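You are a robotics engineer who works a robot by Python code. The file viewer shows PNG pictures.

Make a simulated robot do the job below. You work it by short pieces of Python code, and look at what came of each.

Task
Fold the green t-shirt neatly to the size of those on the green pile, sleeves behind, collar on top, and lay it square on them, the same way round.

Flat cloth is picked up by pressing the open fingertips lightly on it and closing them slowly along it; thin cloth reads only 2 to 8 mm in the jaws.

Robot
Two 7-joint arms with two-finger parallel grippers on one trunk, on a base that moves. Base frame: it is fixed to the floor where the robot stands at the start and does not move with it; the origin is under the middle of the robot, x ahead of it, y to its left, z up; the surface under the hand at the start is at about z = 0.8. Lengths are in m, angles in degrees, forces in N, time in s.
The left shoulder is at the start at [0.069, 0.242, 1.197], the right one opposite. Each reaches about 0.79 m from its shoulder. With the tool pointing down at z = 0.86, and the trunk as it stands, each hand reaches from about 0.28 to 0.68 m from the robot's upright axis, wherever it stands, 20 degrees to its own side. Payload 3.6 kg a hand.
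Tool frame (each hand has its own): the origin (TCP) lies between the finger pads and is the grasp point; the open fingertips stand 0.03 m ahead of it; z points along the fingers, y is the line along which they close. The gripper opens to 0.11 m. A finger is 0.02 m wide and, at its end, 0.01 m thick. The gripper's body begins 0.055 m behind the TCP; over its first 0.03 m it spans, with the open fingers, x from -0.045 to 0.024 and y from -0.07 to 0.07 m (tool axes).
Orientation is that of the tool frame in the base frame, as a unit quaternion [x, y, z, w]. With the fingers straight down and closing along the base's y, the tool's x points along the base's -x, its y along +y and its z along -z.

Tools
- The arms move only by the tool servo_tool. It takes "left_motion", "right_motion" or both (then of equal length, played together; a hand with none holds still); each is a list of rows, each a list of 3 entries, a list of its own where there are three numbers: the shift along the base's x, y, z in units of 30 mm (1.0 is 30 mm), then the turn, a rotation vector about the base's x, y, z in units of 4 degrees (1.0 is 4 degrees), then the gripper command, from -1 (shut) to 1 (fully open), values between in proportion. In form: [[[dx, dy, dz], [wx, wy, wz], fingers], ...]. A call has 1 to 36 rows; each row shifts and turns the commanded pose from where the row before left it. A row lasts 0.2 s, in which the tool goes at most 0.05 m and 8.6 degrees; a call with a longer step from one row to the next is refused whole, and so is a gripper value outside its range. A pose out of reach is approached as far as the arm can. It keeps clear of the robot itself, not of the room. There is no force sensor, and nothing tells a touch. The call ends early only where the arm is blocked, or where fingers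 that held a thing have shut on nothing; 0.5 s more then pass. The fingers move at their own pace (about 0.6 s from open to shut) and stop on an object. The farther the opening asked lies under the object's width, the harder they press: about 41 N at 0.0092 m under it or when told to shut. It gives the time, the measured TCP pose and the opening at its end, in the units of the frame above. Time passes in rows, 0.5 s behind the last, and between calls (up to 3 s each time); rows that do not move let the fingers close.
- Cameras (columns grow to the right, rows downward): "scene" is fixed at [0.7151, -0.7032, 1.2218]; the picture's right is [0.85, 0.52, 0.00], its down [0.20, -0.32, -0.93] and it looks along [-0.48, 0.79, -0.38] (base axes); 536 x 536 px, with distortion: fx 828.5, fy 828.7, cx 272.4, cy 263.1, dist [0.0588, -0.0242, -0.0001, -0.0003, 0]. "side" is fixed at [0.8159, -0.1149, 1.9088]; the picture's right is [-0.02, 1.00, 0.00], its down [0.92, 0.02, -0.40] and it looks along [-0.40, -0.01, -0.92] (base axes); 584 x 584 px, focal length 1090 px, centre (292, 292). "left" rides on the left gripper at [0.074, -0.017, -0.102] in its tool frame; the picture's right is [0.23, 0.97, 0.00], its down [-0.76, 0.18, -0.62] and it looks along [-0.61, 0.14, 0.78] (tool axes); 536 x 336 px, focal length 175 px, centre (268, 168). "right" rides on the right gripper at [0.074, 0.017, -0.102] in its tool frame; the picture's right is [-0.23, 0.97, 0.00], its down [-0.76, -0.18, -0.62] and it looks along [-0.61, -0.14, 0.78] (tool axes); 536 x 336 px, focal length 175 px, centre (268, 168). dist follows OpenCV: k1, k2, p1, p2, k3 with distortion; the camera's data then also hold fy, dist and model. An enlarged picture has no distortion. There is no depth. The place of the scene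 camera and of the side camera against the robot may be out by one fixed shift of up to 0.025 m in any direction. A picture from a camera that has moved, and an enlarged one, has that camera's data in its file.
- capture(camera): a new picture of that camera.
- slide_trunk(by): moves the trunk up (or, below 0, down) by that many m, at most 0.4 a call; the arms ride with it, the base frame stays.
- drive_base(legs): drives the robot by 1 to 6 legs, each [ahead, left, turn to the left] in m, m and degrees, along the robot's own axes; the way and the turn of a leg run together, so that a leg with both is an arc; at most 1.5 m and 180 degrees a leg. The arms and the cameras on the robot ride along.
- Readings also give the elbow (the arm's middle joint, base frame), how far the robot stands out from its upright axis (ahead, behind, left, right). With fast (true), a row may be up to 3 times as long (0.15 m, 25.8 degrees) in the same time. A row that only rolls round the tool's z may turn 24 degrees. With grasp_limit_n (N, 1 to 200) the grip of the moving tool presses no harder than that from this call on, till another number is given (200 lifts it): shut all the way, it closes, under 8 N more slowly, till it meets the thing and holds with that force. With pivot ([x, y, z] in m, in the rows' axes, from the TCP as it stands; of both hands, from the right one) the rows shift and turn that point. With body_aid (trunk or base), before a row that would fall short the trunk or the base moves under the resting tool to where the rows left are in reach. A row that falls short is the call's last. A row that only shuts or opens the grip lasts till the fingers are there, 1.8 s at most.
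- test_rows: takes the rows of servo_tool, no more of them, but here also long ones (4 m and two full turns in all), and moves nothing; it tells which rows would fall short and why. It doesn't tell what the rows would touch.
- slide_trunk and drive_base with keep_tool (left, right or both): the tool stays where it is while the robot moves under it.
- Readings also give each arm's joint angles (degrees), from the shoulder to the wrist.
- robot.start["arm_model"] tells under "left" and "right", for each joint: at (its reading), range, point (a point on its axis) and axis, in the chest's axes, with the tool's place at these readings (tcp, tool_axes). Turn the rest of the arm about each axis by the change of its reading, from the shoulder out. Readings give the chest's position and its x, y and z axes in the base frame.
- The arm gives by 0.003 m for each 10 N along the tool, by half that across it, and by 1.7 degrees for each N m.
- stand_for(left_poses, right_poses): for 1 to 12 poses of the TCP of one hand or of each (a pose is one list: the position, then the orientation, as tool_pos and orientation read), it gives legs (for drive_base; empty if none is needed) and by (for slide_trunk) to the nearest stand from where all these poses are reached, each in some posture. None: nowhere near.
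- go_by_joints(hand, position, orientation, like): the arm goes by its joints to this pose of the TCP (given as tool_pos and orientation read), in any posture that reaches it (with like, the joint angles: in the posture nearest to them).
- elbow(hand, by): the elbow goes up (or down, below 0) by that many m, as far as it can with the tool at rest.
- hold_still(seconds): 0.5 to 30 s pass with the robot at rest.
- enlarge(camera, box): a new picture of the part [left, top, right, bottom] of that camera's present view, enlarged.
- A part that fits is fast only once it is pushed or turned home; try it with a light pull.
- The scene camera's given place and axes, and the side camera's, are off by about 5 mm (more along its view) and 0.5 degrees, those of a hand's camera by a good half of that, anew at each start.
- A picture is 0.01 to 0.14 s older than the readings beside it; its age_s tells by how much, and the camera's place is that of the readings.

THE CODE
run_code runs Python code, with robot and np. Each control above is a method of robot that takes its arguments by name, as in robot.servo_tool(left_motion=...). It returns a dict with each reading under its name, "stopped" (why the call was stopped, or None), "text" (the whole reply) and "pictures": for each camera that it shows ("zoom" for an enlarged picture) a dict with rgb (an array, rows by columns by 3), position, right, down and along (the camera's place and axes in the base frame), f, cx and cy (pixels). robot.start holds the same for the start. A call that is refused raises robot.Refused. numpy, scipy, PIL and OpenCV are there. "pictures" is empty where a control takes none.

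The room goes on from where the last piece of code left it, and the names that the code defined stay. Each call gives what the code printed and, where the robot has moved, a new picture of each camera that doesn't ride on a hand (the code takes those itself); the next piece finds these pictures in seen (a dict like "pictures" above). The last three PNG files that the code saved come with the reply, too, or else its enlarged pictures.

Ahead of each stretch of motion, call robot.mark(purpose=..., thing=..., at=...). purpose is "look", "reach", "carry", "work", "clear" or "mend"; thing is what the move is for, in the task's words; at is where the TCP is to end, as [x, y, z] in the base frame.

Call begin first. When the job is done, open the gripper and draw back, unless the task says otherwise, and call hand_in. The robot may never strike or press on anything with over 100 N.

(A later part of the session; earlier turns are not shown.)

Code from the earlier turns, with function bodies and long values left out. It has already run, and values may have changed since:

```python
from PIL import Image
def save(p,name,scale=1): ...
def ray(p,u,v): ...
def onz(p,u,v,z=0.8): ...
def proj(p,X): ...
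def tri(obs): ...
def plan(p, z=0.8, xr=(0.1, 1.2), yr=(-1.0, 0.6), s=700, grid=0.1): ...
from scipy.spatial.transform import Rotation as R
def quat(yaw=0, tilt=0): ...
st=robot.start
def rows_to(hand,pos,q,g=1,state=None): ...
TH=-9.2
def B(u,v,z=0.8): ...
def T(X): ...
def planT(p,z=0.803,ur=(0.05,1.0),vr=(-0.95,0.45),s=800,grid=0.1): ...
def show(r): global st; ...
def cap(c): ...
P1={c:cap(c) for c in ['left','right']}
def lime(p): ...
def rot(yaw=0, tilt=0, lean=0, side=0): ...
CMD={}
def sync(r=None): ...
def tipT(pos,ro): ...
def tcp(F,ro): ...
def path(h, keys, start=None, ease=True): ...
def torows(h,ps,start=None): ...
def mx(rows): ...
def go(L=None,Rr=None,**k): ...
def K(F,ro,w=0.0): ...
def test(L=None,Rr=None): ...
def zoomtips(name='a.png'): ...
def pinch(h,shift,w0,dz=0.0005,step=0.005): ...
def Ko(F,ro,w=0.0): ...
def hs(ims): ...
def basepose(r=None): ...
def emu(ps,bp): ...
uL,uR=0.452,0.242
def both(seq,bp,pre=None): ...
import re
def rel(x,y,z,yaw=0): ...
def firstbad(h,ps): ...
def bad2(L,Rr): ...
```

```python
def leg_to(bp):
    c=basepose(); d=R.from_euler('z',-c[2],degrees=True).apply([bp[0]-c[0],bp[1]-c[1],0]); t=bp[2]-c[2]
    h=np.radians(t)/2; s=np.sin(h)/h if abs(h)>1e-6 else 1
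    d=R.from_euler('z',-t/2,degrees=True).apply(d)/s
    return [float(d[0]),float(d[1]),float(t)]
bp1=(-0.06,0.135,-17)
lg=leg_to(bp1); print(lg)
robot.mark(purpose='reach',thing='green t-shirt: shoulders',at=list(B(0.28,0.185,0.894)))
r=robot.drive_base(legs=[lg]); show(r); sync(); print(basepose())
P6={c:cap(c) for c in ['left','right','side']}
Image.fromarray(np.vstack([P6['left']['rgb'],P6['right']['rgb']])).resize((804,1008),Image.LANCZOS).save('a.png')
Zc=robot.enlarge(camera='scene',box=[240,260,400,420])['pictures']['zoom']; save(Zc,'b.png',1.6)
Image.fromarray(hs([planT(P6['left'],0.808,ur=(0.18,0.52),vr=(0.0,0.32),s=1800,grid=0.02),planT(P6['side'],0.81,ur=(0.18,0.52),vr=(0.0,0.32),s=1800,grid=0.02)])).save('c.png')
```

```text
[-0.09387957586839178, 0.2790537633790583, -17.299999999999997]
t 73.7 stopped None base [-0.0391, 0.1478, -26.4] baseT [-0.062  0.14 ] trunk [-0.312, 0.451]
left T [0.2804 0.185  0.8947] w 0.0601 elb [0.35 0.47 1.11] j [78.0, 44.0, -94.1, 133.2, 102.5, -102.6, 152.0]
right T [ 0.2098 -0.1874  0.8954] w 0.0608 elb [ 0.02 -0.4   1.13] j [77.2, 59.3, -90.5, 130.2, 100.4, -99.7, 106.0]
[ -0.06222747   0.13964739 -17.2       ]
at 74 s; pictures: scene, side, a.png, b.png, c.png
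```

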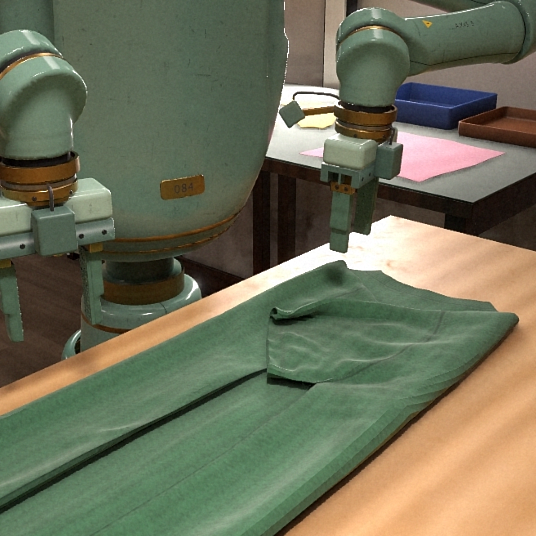

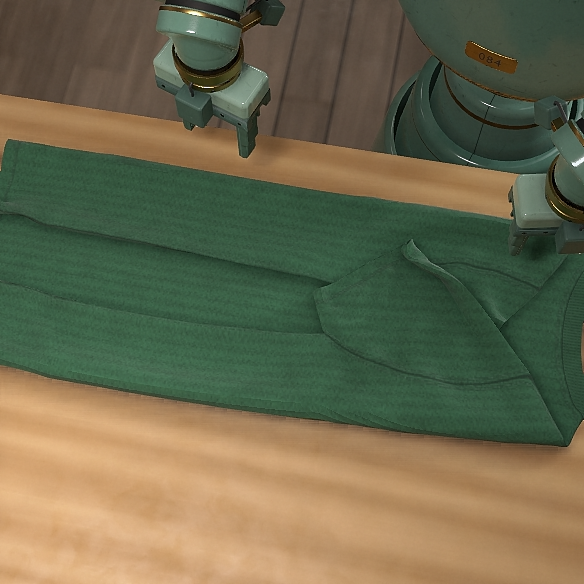

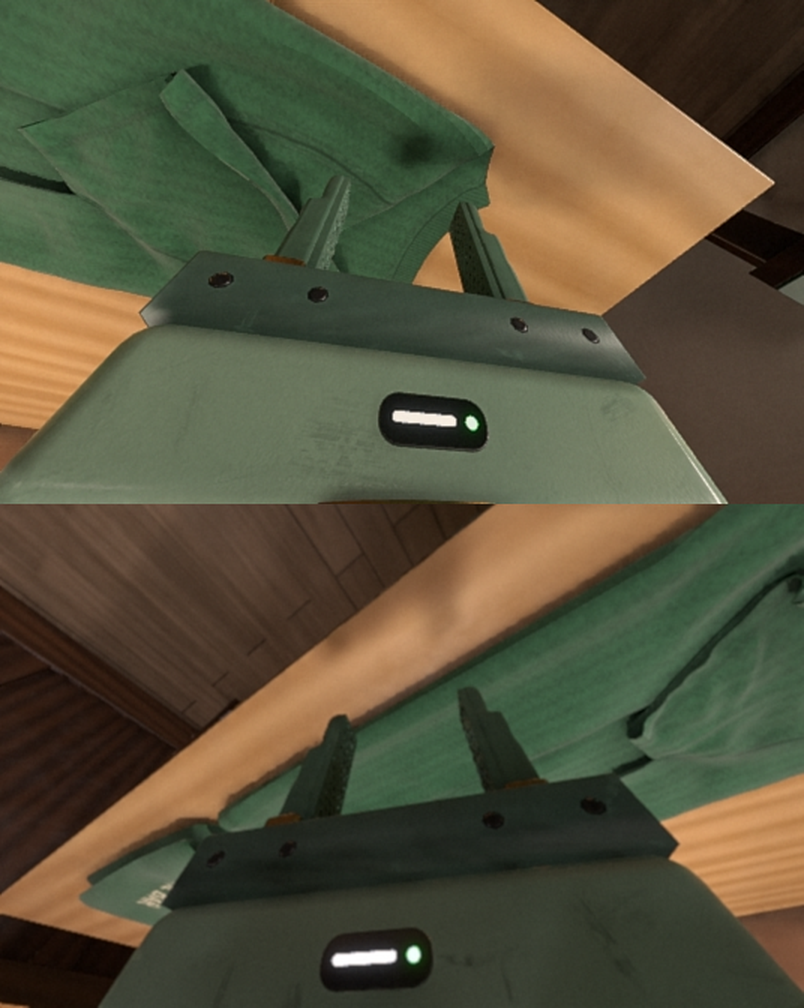

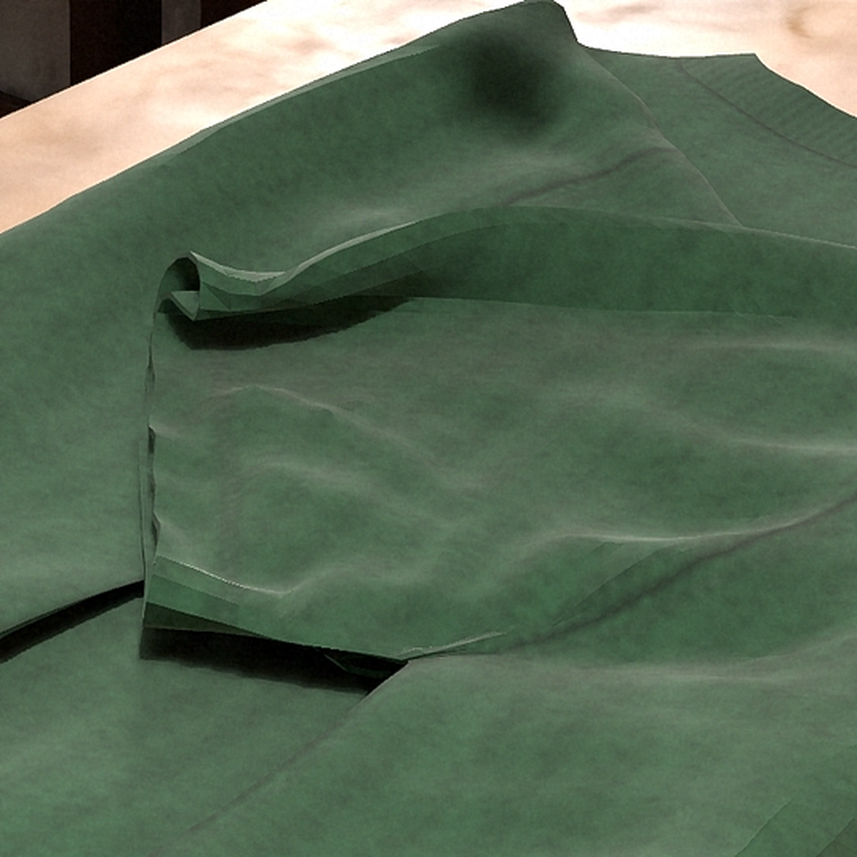

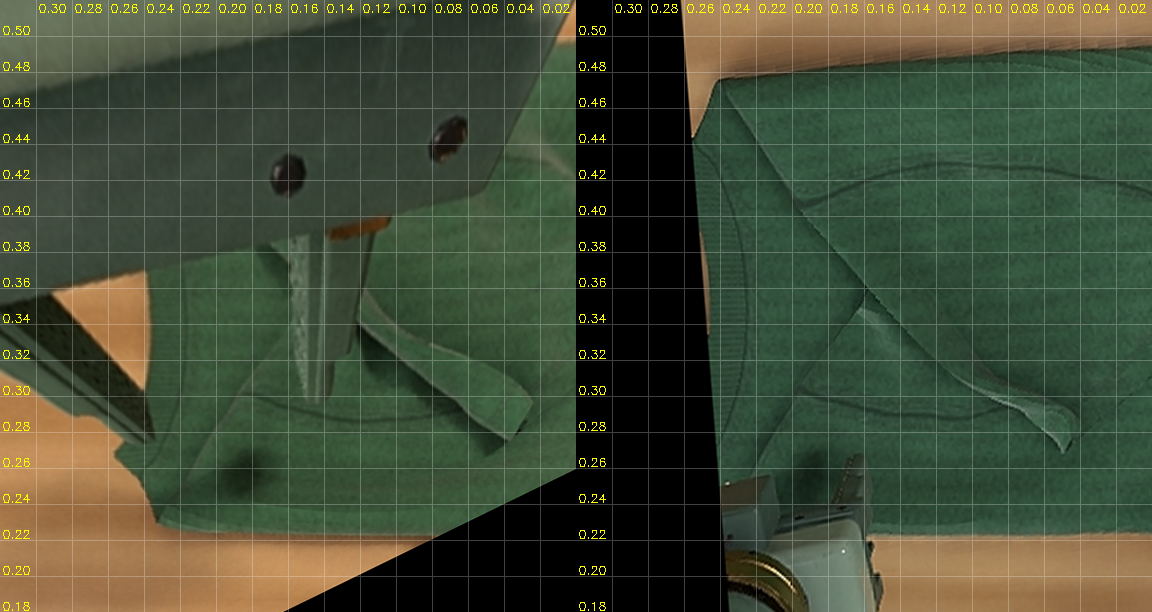

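```python
WS=0.036
L=path('left',[(9,(0.44,0.25,0.875),rot(-53),0.045),(18,(0.452,0.24,0.865),rot(-120),WS),(26,(0.452,0.221,0.842),rot(-180),WS)],ease=False)
Rr=path('right',[(6,(0.325,0.01,0.852),rot(-28),0.04),(9,(0.335,0.057,0.826),rot(-30),WS),(11,(0.330,0.060,0.8145),rot(-30),WS),(16,(0.274,0.094,0.8135),rot(-28),WS),(19,(0.257,0.125,0.845),rot(-20),WS),(26,(0.246,0.220,0.846),rot(0),WS)],ease=False)
if test(L,Rr):
    robot.mark(purpose='reach',thing='green t-shirt: shoulders',at=list(L[-1][0]))
    r=go(L,Rr)
    P6={c:cap(c) for c in ['left','right','side']}
    Image.fromarray(np.vstack([P6['left']['rgb'],P6['right']['rgb']])).resize((804,1008),Image.LANCZOS).save('a.png')
    Zc=robot.enlarge(camera='scene',box=[240,230,536,430])['pictures']['zoom']; save(Zc,'b.png',1.6)
    Image.fromarray(hs([planT(P6['left'],0.808,ur=(0.36,0.52),vr=(0.14,0.32),s=3000,grid=0.02),planT(P6['right'],0.808,ur=(0.18,0.34),vr=(0.14,0.32),s=3000,grid=0.02)])).save('c.png')
```

```text
TEST [(0.0282, 7.5), (0.0512, 2.9)] every row is in reach
Traceback (most recent call last):
  File "code48", line 7, in <module>
    r=go(L,Rr)
  File "code9", line 40, in go
    r=robot.servo_tool(**kw,**k)
Refused: row 1 steps farther than a row can; nothing moved
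at 74 s; pictures: scene, side
```

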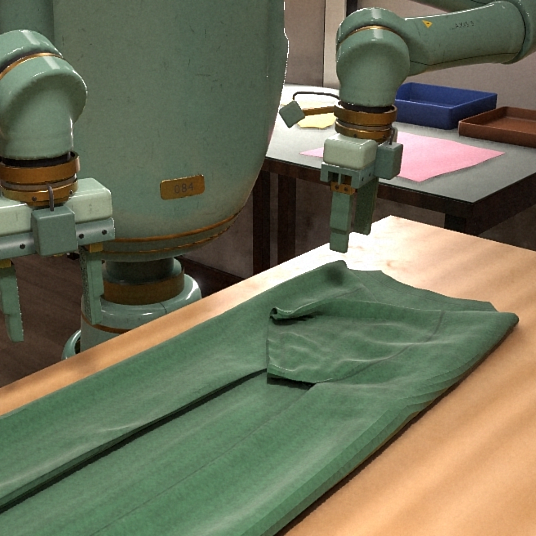

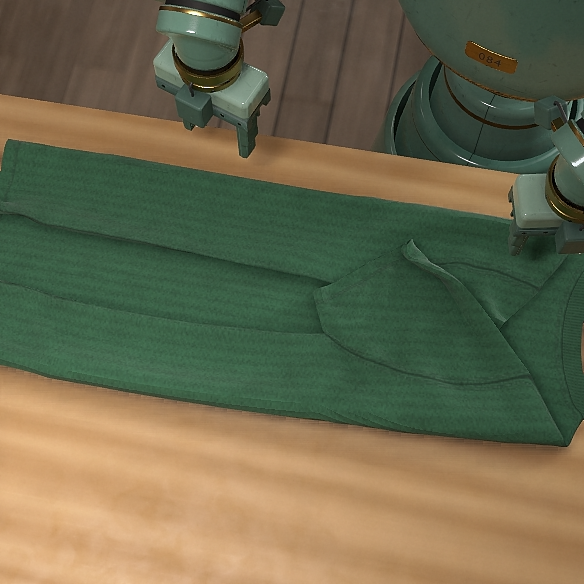

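```python
b=tipT(*CMD['right'][:2])
L=path('left',[(10,(0.44,0.25,0.875),rot(-53),0.045),(19,(0.452,0.24,0.865),rot(-118),WS),(28,(0.452,0.221,0.842),rot(-180),WS)],ease=False)
Rr=path('right',[(1,b+[0.009,0.015,0],rot(-21),0.058),(8,(0.325,0.01,0.852),rot(-28),0.04),(11,(0.335,0.057,0.826),rot(-30),WS),(13,(0.330,0.060,0.8145),rot(-30),WS),(18,(0.274,0.094,0.8135),rot(-28),WS),(21,(0.257,0.125,0.845),rot(-20),WS),(28,(0.246,0.220,0.846),rot(0),WS)],ease=False)
if test(L,Rr):
    robot.mark(purpose='reach',thing='green t-shirt: shoulders',at=list(L[-1][0]))
    r=go(L,Rr)
    P6={c:cap(c) for c in ['left','right','side']}
    Image.fromarray(np.vstack([P6['left']['rgb'],P6['right']['rgb']])).resize((804,1008),Image.LANCZOS).save('a.png')
    Zc=robot.enlarge(camera='scene',box=[240,230,536,430])['pictures']['zoom']; save(Zc,'b.png',1.6)
    Image.fromarray(hs([planT(P6['left'],0.808,ur=(0.36,0.52),vr=(0.14,0.32),s=3000,grid=0.02),planT(P6['right'],0.808,ur=(0.18,0.34),vr=(0.14,0.32),s=3000,grid=0.02)])).save('c.png')
```

```text
TEST [(0.0258, 7.2), (0.0353, 2.9)] every row is in reach
t 80.2 stopped None base [-0.0391, 0.1479, -26.4] baseT [-0.062  0.14 ] trunk [-0.312, 0.451]
left T [0.4518 0.222  0.8717] w 0.0364 elb [0.33 0.49 1.08] j [65.6, 45.7, -71.7, 103.0, 102.4, -108.6, -74.2]
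right T [0.2463 0.2202 0.8765] w 0.0356 elb [ 0.22 -0.07  1.08] j [75.9, -18.5, -98.2, 87.9, 103.2, -107.3, 125.2]
left tip [0.4516 0.222  0.8417] err mm [-0.2  1.  -0.3] deg 0.3
right tip [0.2464 0.2202 0.8465] err mm [0.3 0.2 0.5] deg 0.3
at 80 s; pictures: scene, side, a.png, b.png, c.png
```

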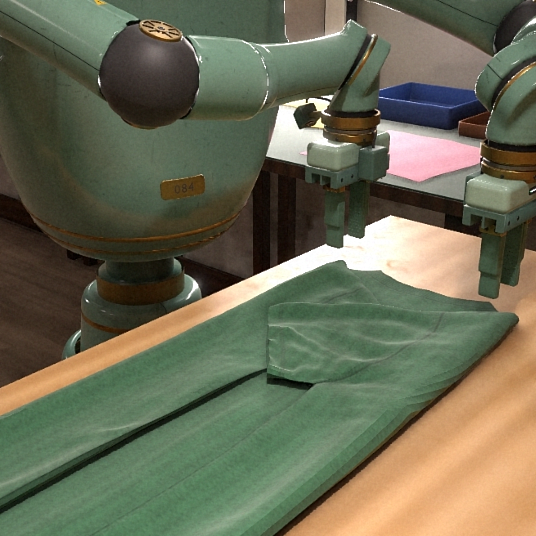

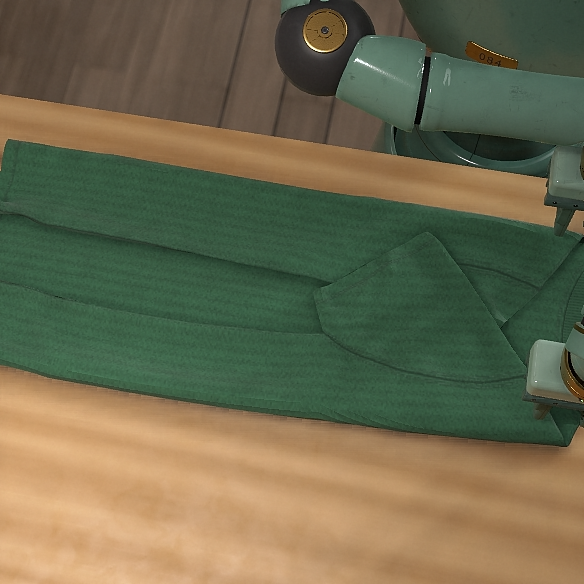

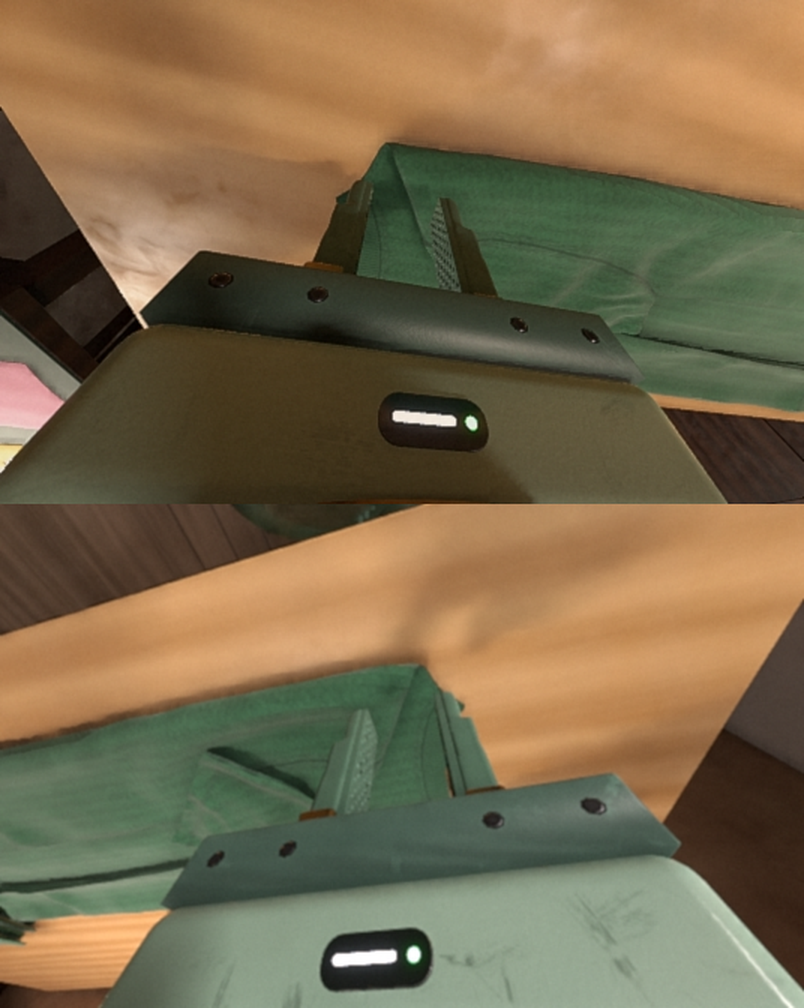

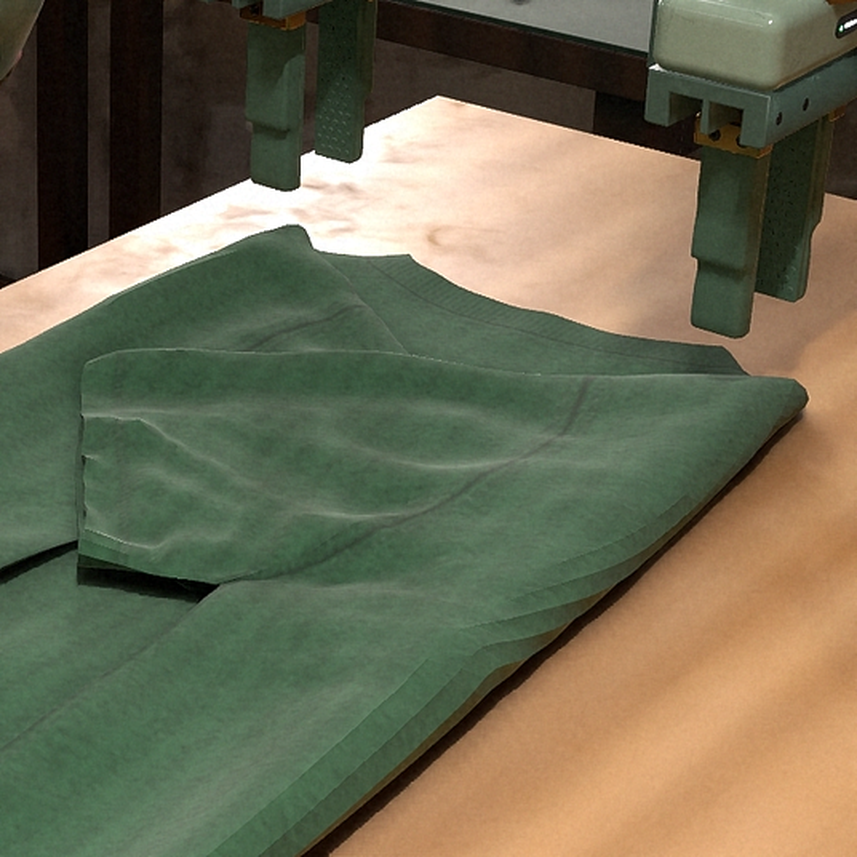

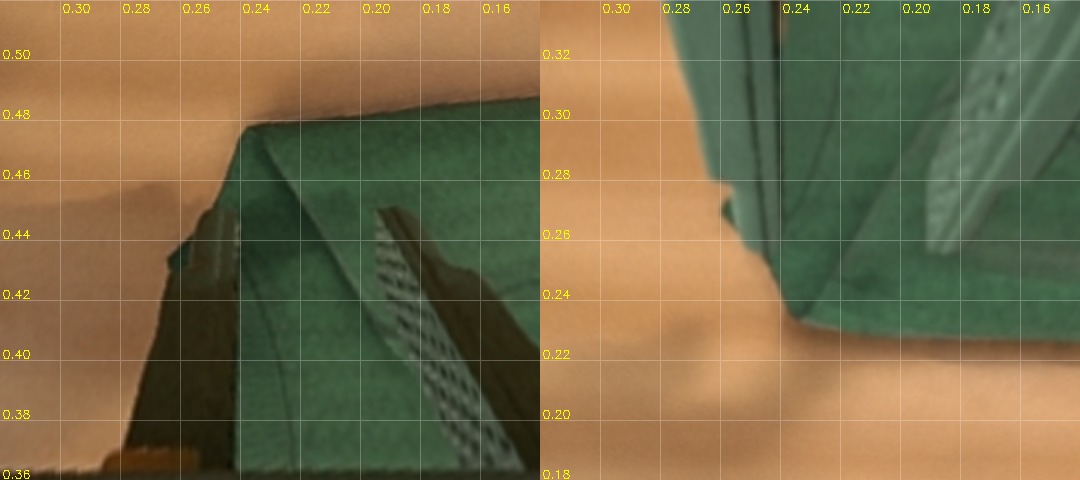

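```python
FL=np.array([0.458,0.222,0.8002]); FR=np.array([0.247,0.220,0.801])
L=path('left',[(3,FL+[0,0,0.012],rot(-180,side=-2),WS),(6,FL,rot(-180,side=-2),WS)],ease=False)
Rr=path('right',[(3,FR+[0,0,0.012],rot(0,side=-2),WS),(6,FR,rot(0,side=-2),WS)],ease=False)
if test(L,Rr):
    robot.mark(purpose='reach',thing='green t-shirt: shoulders',at=list(L[-1][0]))
    r=go(L,Rr); zoomtips()
```

```text
TEST [(0.0126, 0.7), (0.0137, 0.7)] every row is in reach
t 81.7 stopped None base [-0.0391, 0.1479, -26.4] baseT [-0.062  0.14 ] trunk [-0.312, 0.451]
left T [0.4574 0.2234 0.8335] w 0.0364 elb [0.32 0.48 1.05] j [59.2, 44.5, -68.8, 98.7, 95.1, -102.2, -81.2]
right T [0.2474 0.2221 0.833 ] w 0.036 elb [ 0.21 -0.05  1.06] j [71.0, -20.4, -101.9, 80.9, 98.5, -104.9, 121.0]
left tip [0.4574 0.2224 0.8035] err mm [-0.6  0.4  3.3] deg 0.2
right tip [0.2473 0.221  0.803 ] err mm [0.4 1.1 2. ] deg 0.2
at 82 s; pictures: scene, side, a.png
```

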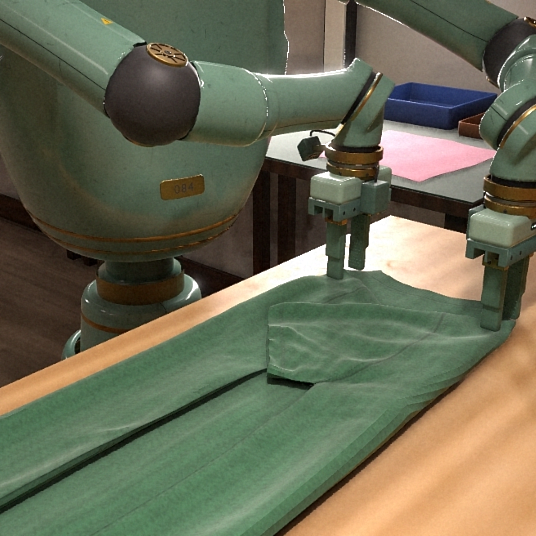

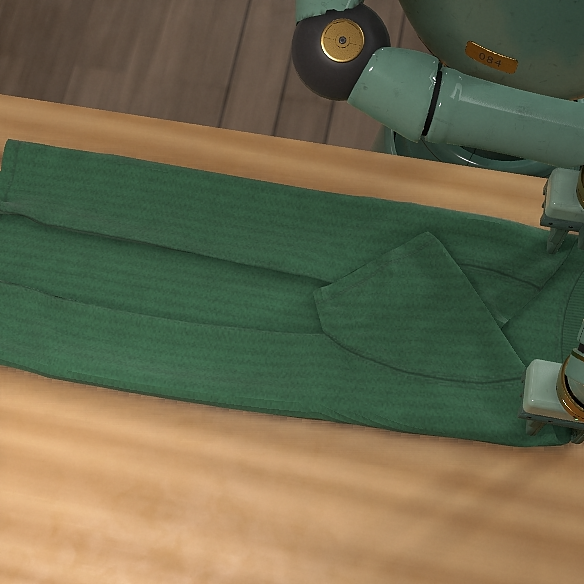

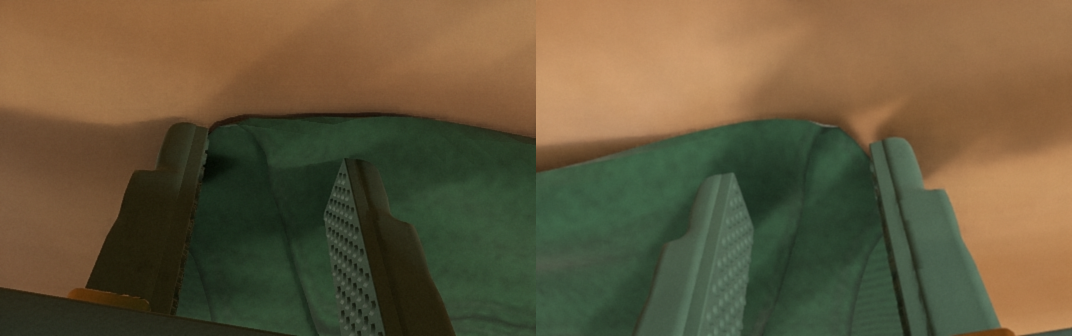

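```python
L=pinch('left',np.array([0,-0.004]),WS,step=0.0045); Rr=pinch('right',np.array([0,-0.004]),WS,dz=0.0,step=0.0045)
robot.mark(purpose='reach',thing='green t-shirt: shoulders',at=list(L[-1][0]))
r=go(L,Rr); zoomtips()
Zc=robot.enlarge(camera='scene',box=[290,230,536,380])['pictures']['zoom']; save(Zc,'b.png',1.6)
Image.fromarray(planT(cap('side'),0.808,ur=(0.15,0.6),vr=(-0.46,0.32),s=1400,grid=0.05)).save('c.png')
```

```text
t 84.8 stopped None base [-0.039, 0.1479, -26.4] baseT [-0.062  0.14 ] trunk [-0.312, 0.451]
left T [0.4571 0.2197 0.8341] w 0.0054 elb [0.32 0.48 1.05] j [59.6, 43.9, -68.9, 98.2, 95.7, -102.6, -81.0]
right T [0.2467 0.2182 0.8336] w 0.0043 elb [ 0.21 -0.06  1.06] j [71.3, -19.6, -102.0, 82.2, 98.3, -104.9, 121.5]
left tip [0.4569 0.2186 0.8041] err mm [-0.9  0.7  3.4] deg 0.3
right tip [0.2468 0.2171 0.8036] err mm [-0.3  1.2  2.6] deg 0.4
at 85 s; pictures: scene, side, a.png, b.png, c.png
```

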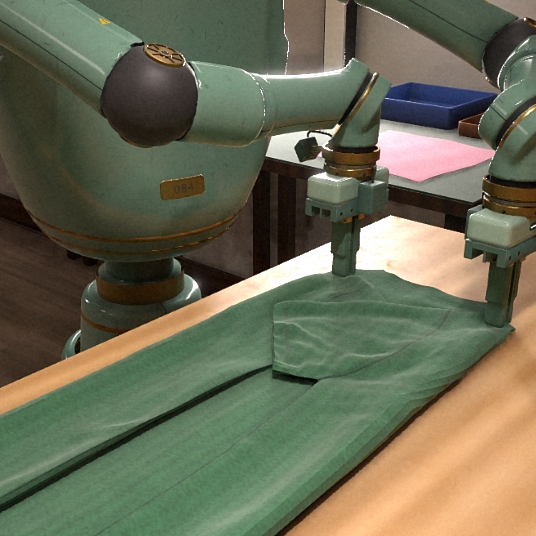

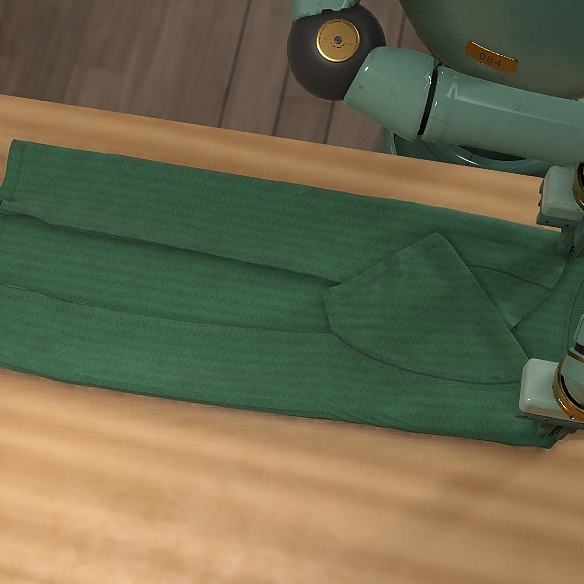

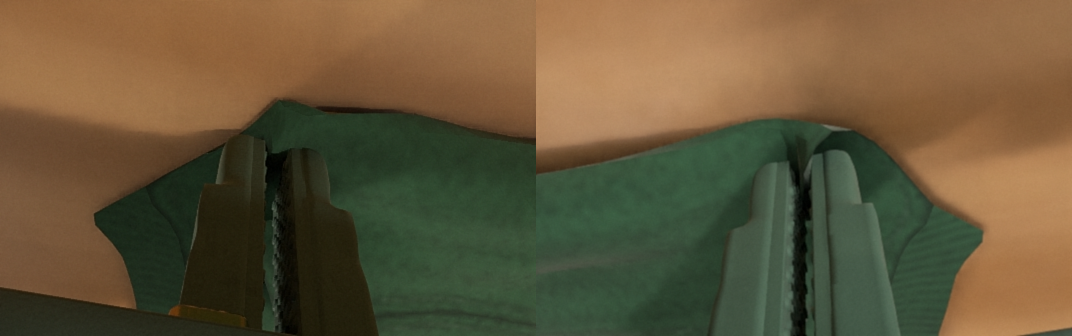

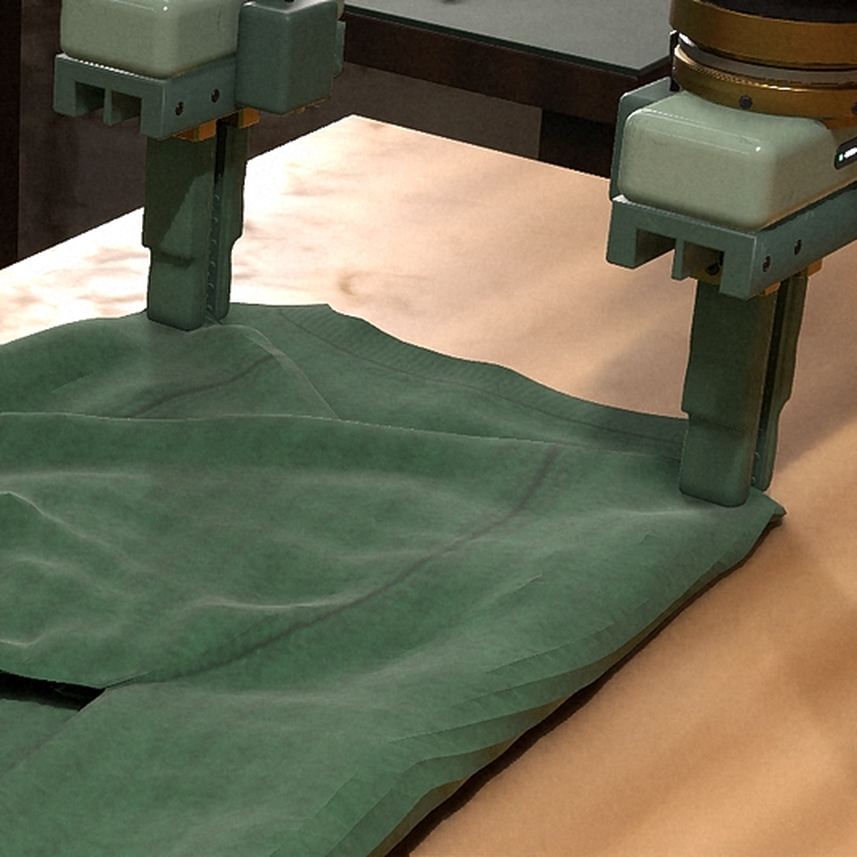

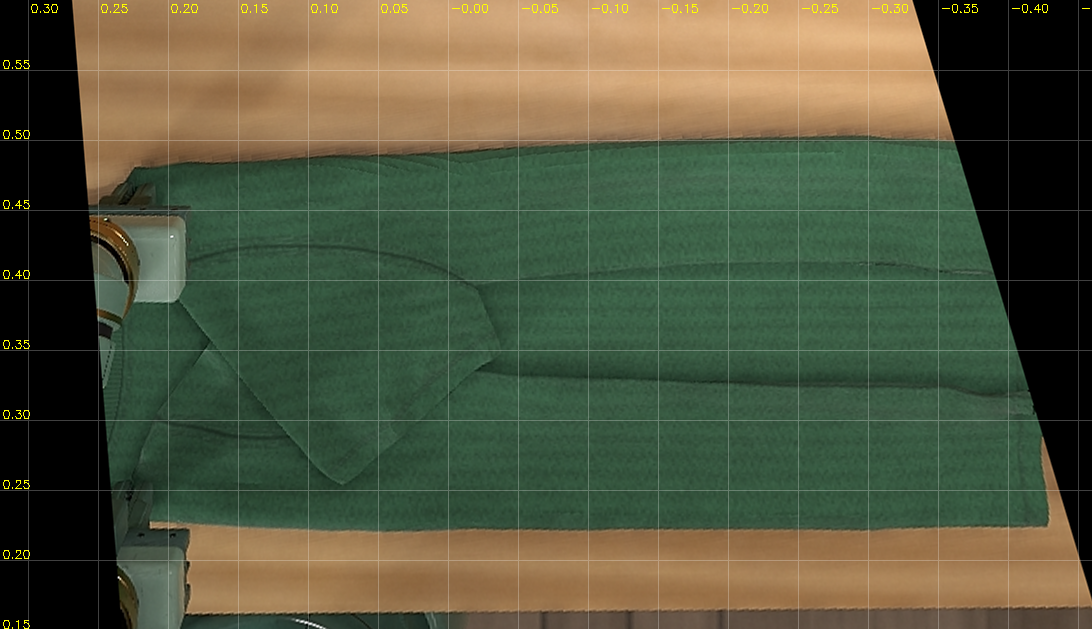

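```python
uL,uR=0.4585,0.2465
def pair(seq,yl=-180,yr=0,ease=True,start=None,w=0):
    L=path('left',[(k[0],(uL,k[1],k[2]),rot(yl,side=k[3]),k[4] if len(k)>4 else w) for k in seq],ease=ease,start=start and start[0])
    Rr=path('right',[(k[0],(uR,k[1],k[2]),rot(yr,side=k[3]),k[4] if len(k)>4 else w) for k in seq],ease=ease,start=start and start[1])
    return L,Rr
L,Rr=pair([(4,0.216,0.86,-2),(9,0.204,0.96,-2),(14,0.178,1.055,0),(18,0.115,1.075,0),(24,0.025,1.072,3)])
if test(L,Rr):
    robot.mark(purpose='work',thing='green t-shirt: fold it in half',at=list(L[-1][0]))
    r=go(L,Rr)
    P7={c:cap(c) for c in ['left','right','side']}
    Image.fromarray(np.vstack([P7['left']['rgb'],P7['right']['rgb']])).resize((804,1008),Image.LANCZOS).save('a.png')
    Image.fromarray(planT(P7['side'],0.806,ur=(0.15,0.6),vr=(-0.46,0.32),s=1400,grid=0.05)).save('c.png')
```

```text
TEST [(0.0348, 0.6), (0.0348, 0.6)] every row is in reach
t 90.2 stopped None base [-0.039, 0.1479, -26.4] baseT [-0.062  0.14 ] trunk [-0.312, 0.451]
left T [0.4589 0.0241 1.1025] w 0.0018 elb [0.38 0.29 1.23] j [104.1, 10.6, -81.3, 72.4, 140.3, -131.0, -52.5]
right T [0.2473 0.0238 1.1025] w 0.0022 elb [ 0.2  -0.26  1.23] j [102.6, 17.6, -75.5, 120.3, 144.2, -122.2, 129.5]
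left tip [0.4587 0.0256 1.0725] err mm [0.4 0.6 0.5] deg 0.4
right tip [0.2475 0.0253 1.0725] err mm [0.8 0.4 0.5] deg 0.4
at 92 s; pictures: scene, side, a.png, c.png
```

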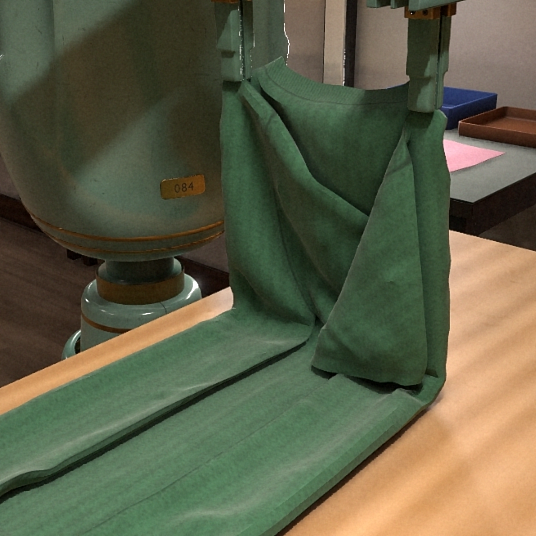

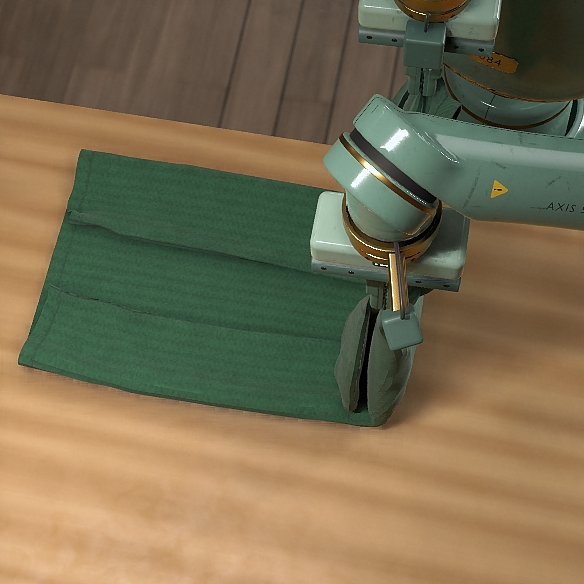

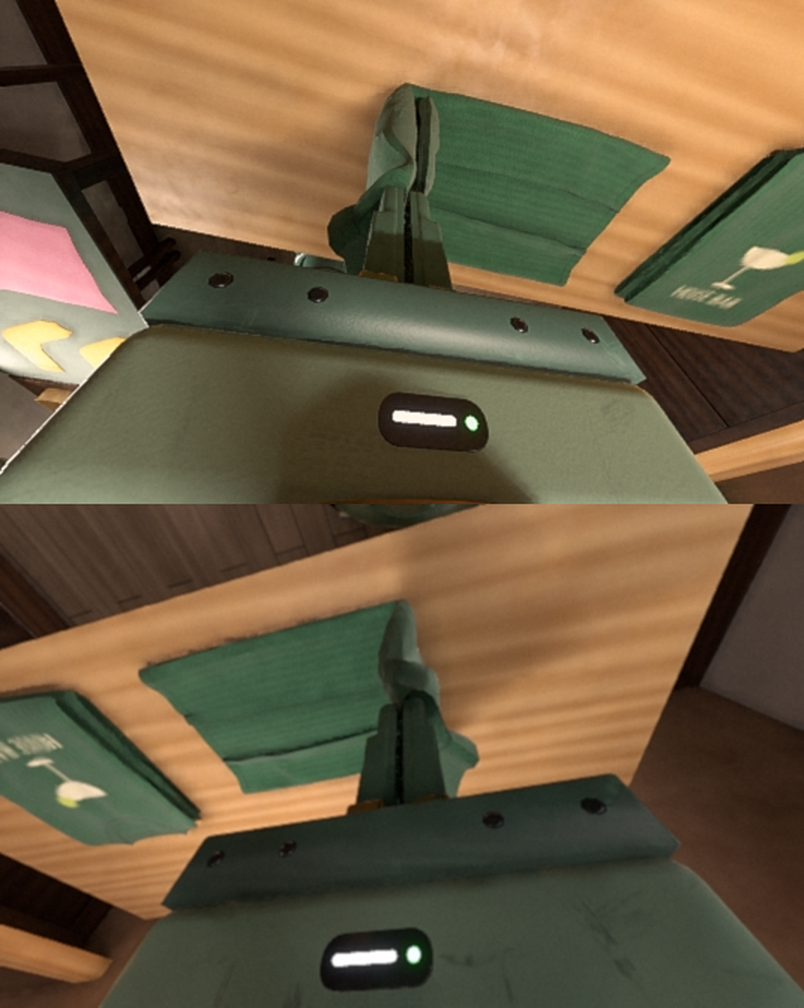

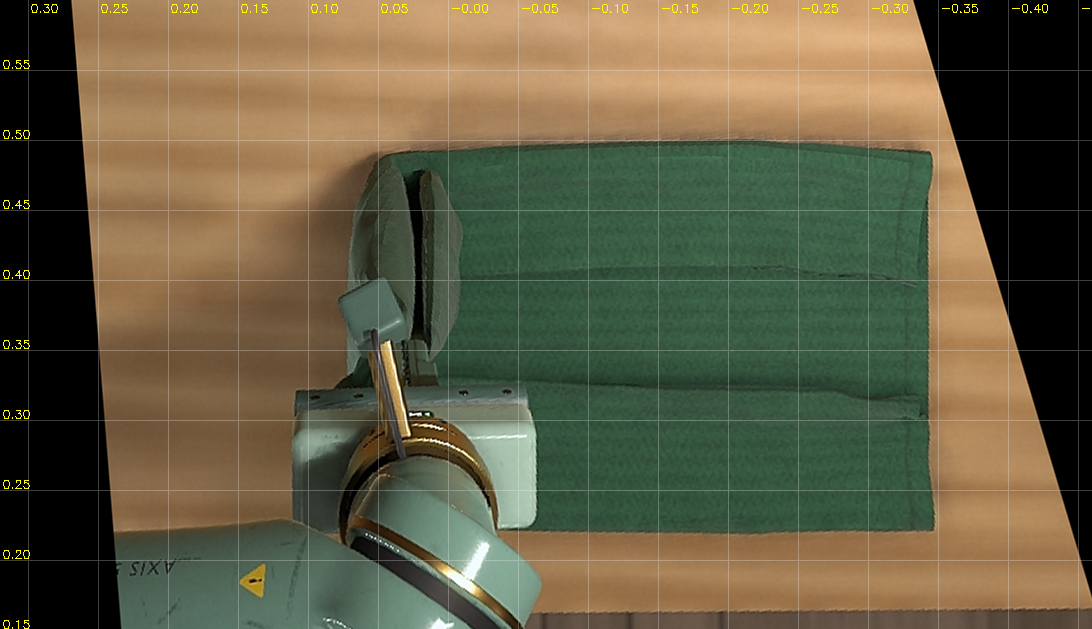

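```python
Zc=robot.enlarge(camera='scene',box=[150,30,500,430])['pictures']['zoom']; save(Zc,'a.png',2)
zl=robot.enlarge(camera='left',box=[190,40,350,190])['pictures']['zoom']; zr=robot.enlarge(camera='right',box=[190,50,350,200])['pictures']['zoom']
Image.fromarray(np.vstack([zl['rgb'],zr['rgb']])).resize((804,1008),Image.LANCZOS).save('b.png')
Zs=robot.enlarge(camera='side',box=[300,260,460,440])['pictures']['zoom']; save(Zs,'c.png',1.3)
```

```text
at 92 s; pictures: a.png, b.png, c.png
```

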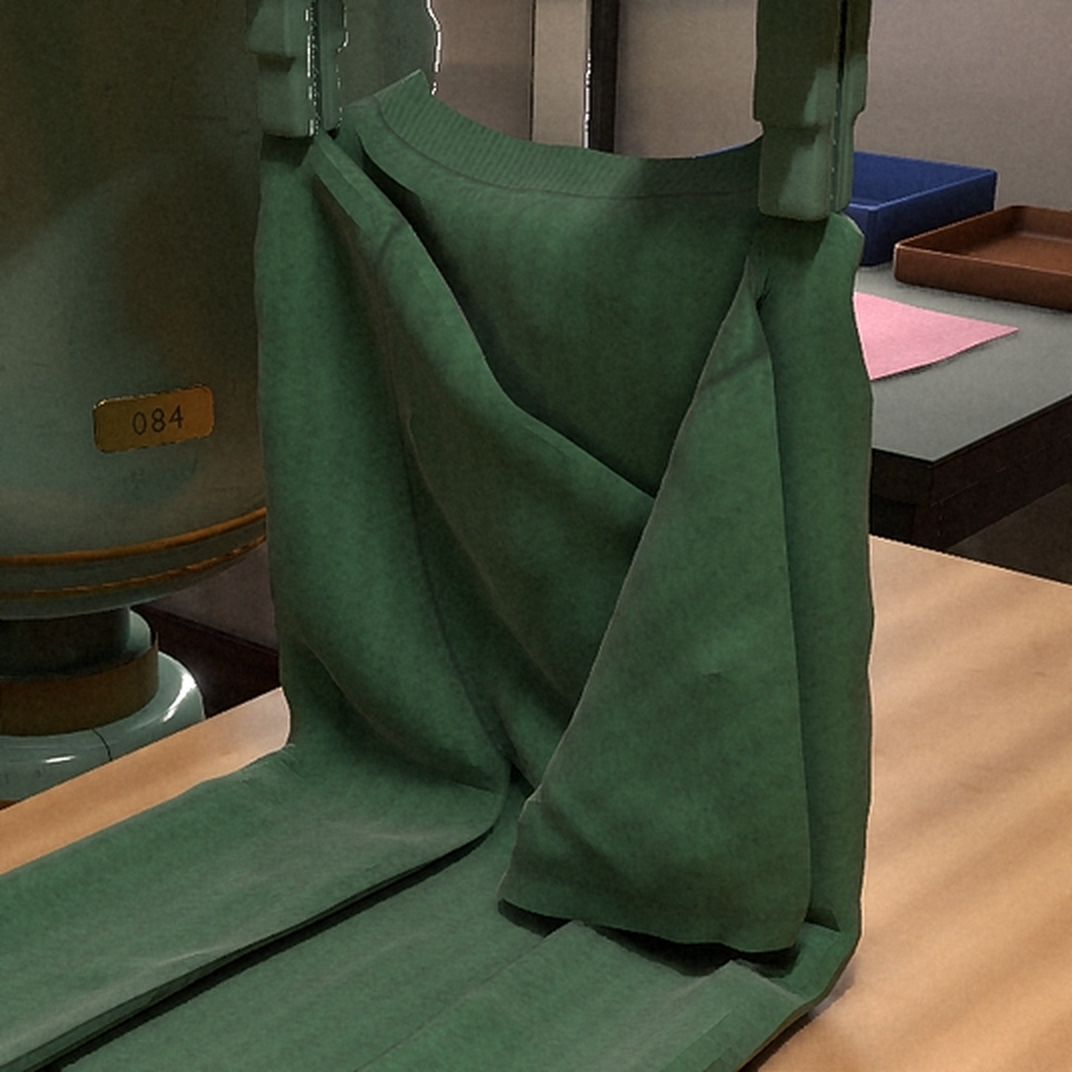

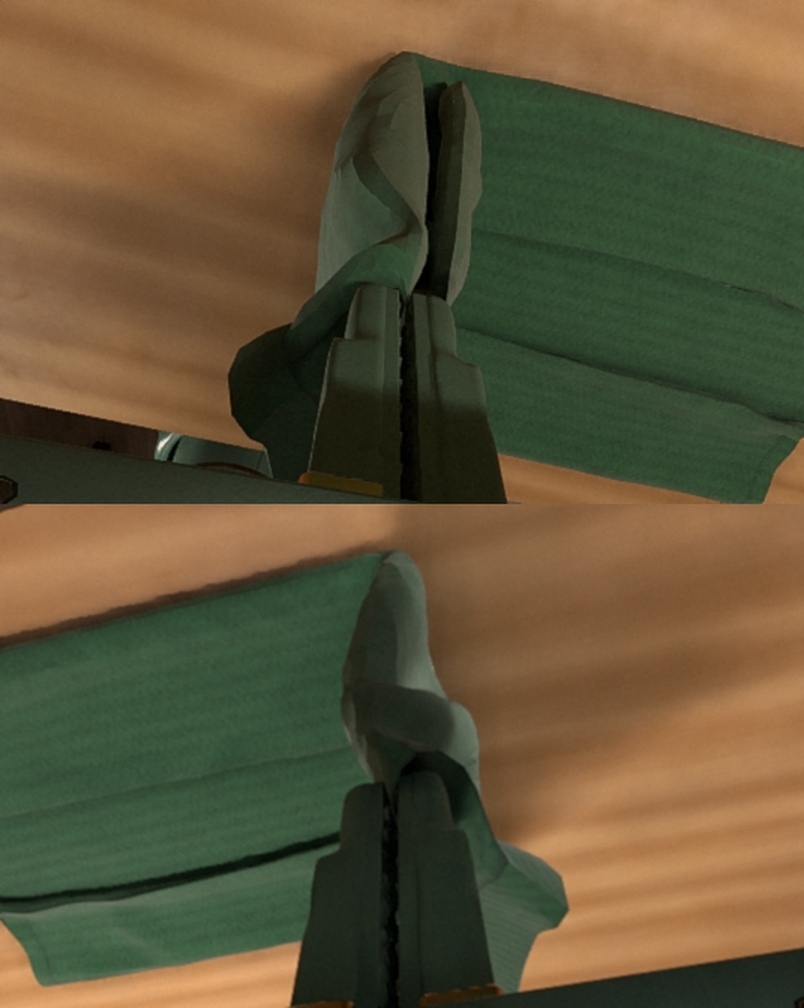

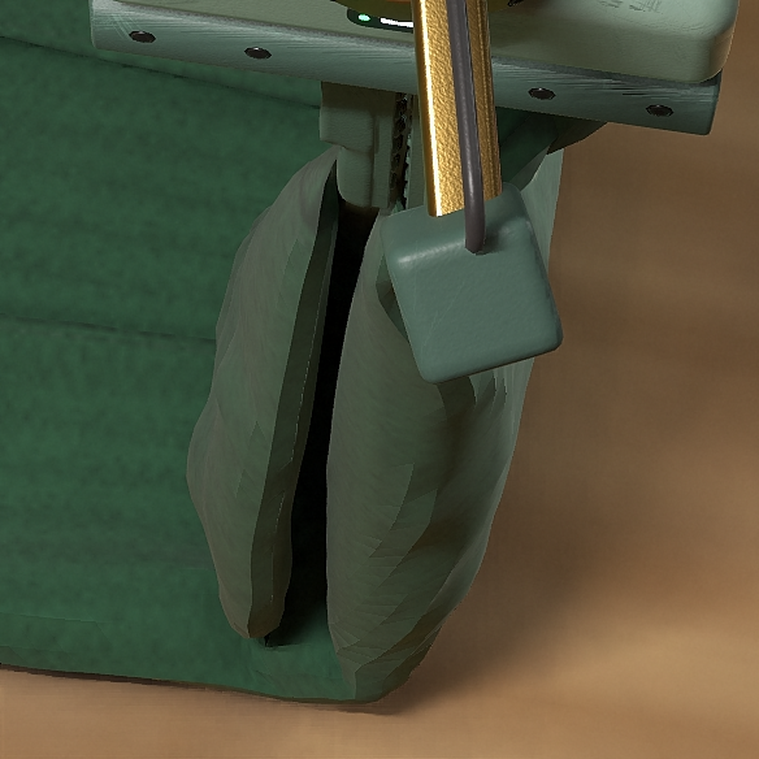

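```python
uL,uR=0.470,0.243
L,Rr=pair([(5,0.0,1.118,5),(11,-0.055,1.078,5)])
ok=test(L,Rr)
bp2=(-0.06,-0.16,-17.2)
seq=[(-0.055,1.078,5),(-0.15,0.98,12),(-0.22,0.90,22),(-0.275,0.84,28),(-0.30,0.86,10),(-0.25,0.82,0),(-0.37,0.82,0),(-0.32,0.80,0)]
L2=emu([K((uL,v,z),rot(-180,side=s)) for v,z,s in seq],bp2); R2=emu([K((uR,v,z),rot(0,side=s)) for v,z,s in seq],bp2)
test(L2,R2)
if ok:
    robot.mark(purpose='work',thing='green t-shirt: fold it in half',at=list(L[-1][0]))
    r=go(L,Rr)
    Zc=robot.enlarge(camera='scene',box=[100,30,500,480])['pictures']['zoom']; save(Zc,'a.png',1.8)
    Image.fromarray(planT(cap('side'),0.806,ur=(0.15,0.6),vr=(-0.46,0.32),s=1400,grid=0.05)).save('c.png')
```

```text
TEST [(0.0146, 0.6), (0.0146, 0.6)] every row is in reach
TEST [(0.219, 18.0), (0.2189, 18.0)] left hand would fall short: row 4 (row 4: the arm would meet the other arm; short by 0.021 m and 1.0 degrees; another posture of the arm reaches the last pose; with body_aid the robot looks for a place from which the rows are in reach)
right hand would fall short: row 3, 4 (row 3: the arm would meet the robot's body; short by 0.111 m and 10.0 degrees; another posture of the arm reaches the last pose; with body_aid the robot looks for a place from which the rows are in reach)
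t 94.3 stopped None base [-0.0391, 0.1479, -26.4] baseT [-0.062  0.14 ] trunk [-0.312, 0.451]
left T [ 0.4696 -0.0575  1.1084] w 0.0018 elb [0.33 0.17 1.24] j [106.2, -12.3, -81.0, 36.3, 136.5, -133.7, -64.5]
right T [ 0.2436 -0.058   1.1088] w 0.0022 elb [ 0.15 -0.34  1.21] j [99.6, 33.6, -70.7, 125.4, 148.8, -126.2, 121.5]
left tip [ 0.4696 -0.0548  1.0785] err mm [-0.4  0.2  0.5] deg 0.3
right tip [ 0.2437 -0.0556  1.0789] err mm [ 0.6 -0.4  0.9] deg 0.5
at 95 s; pictures: scene, side, a.png, c.png
```

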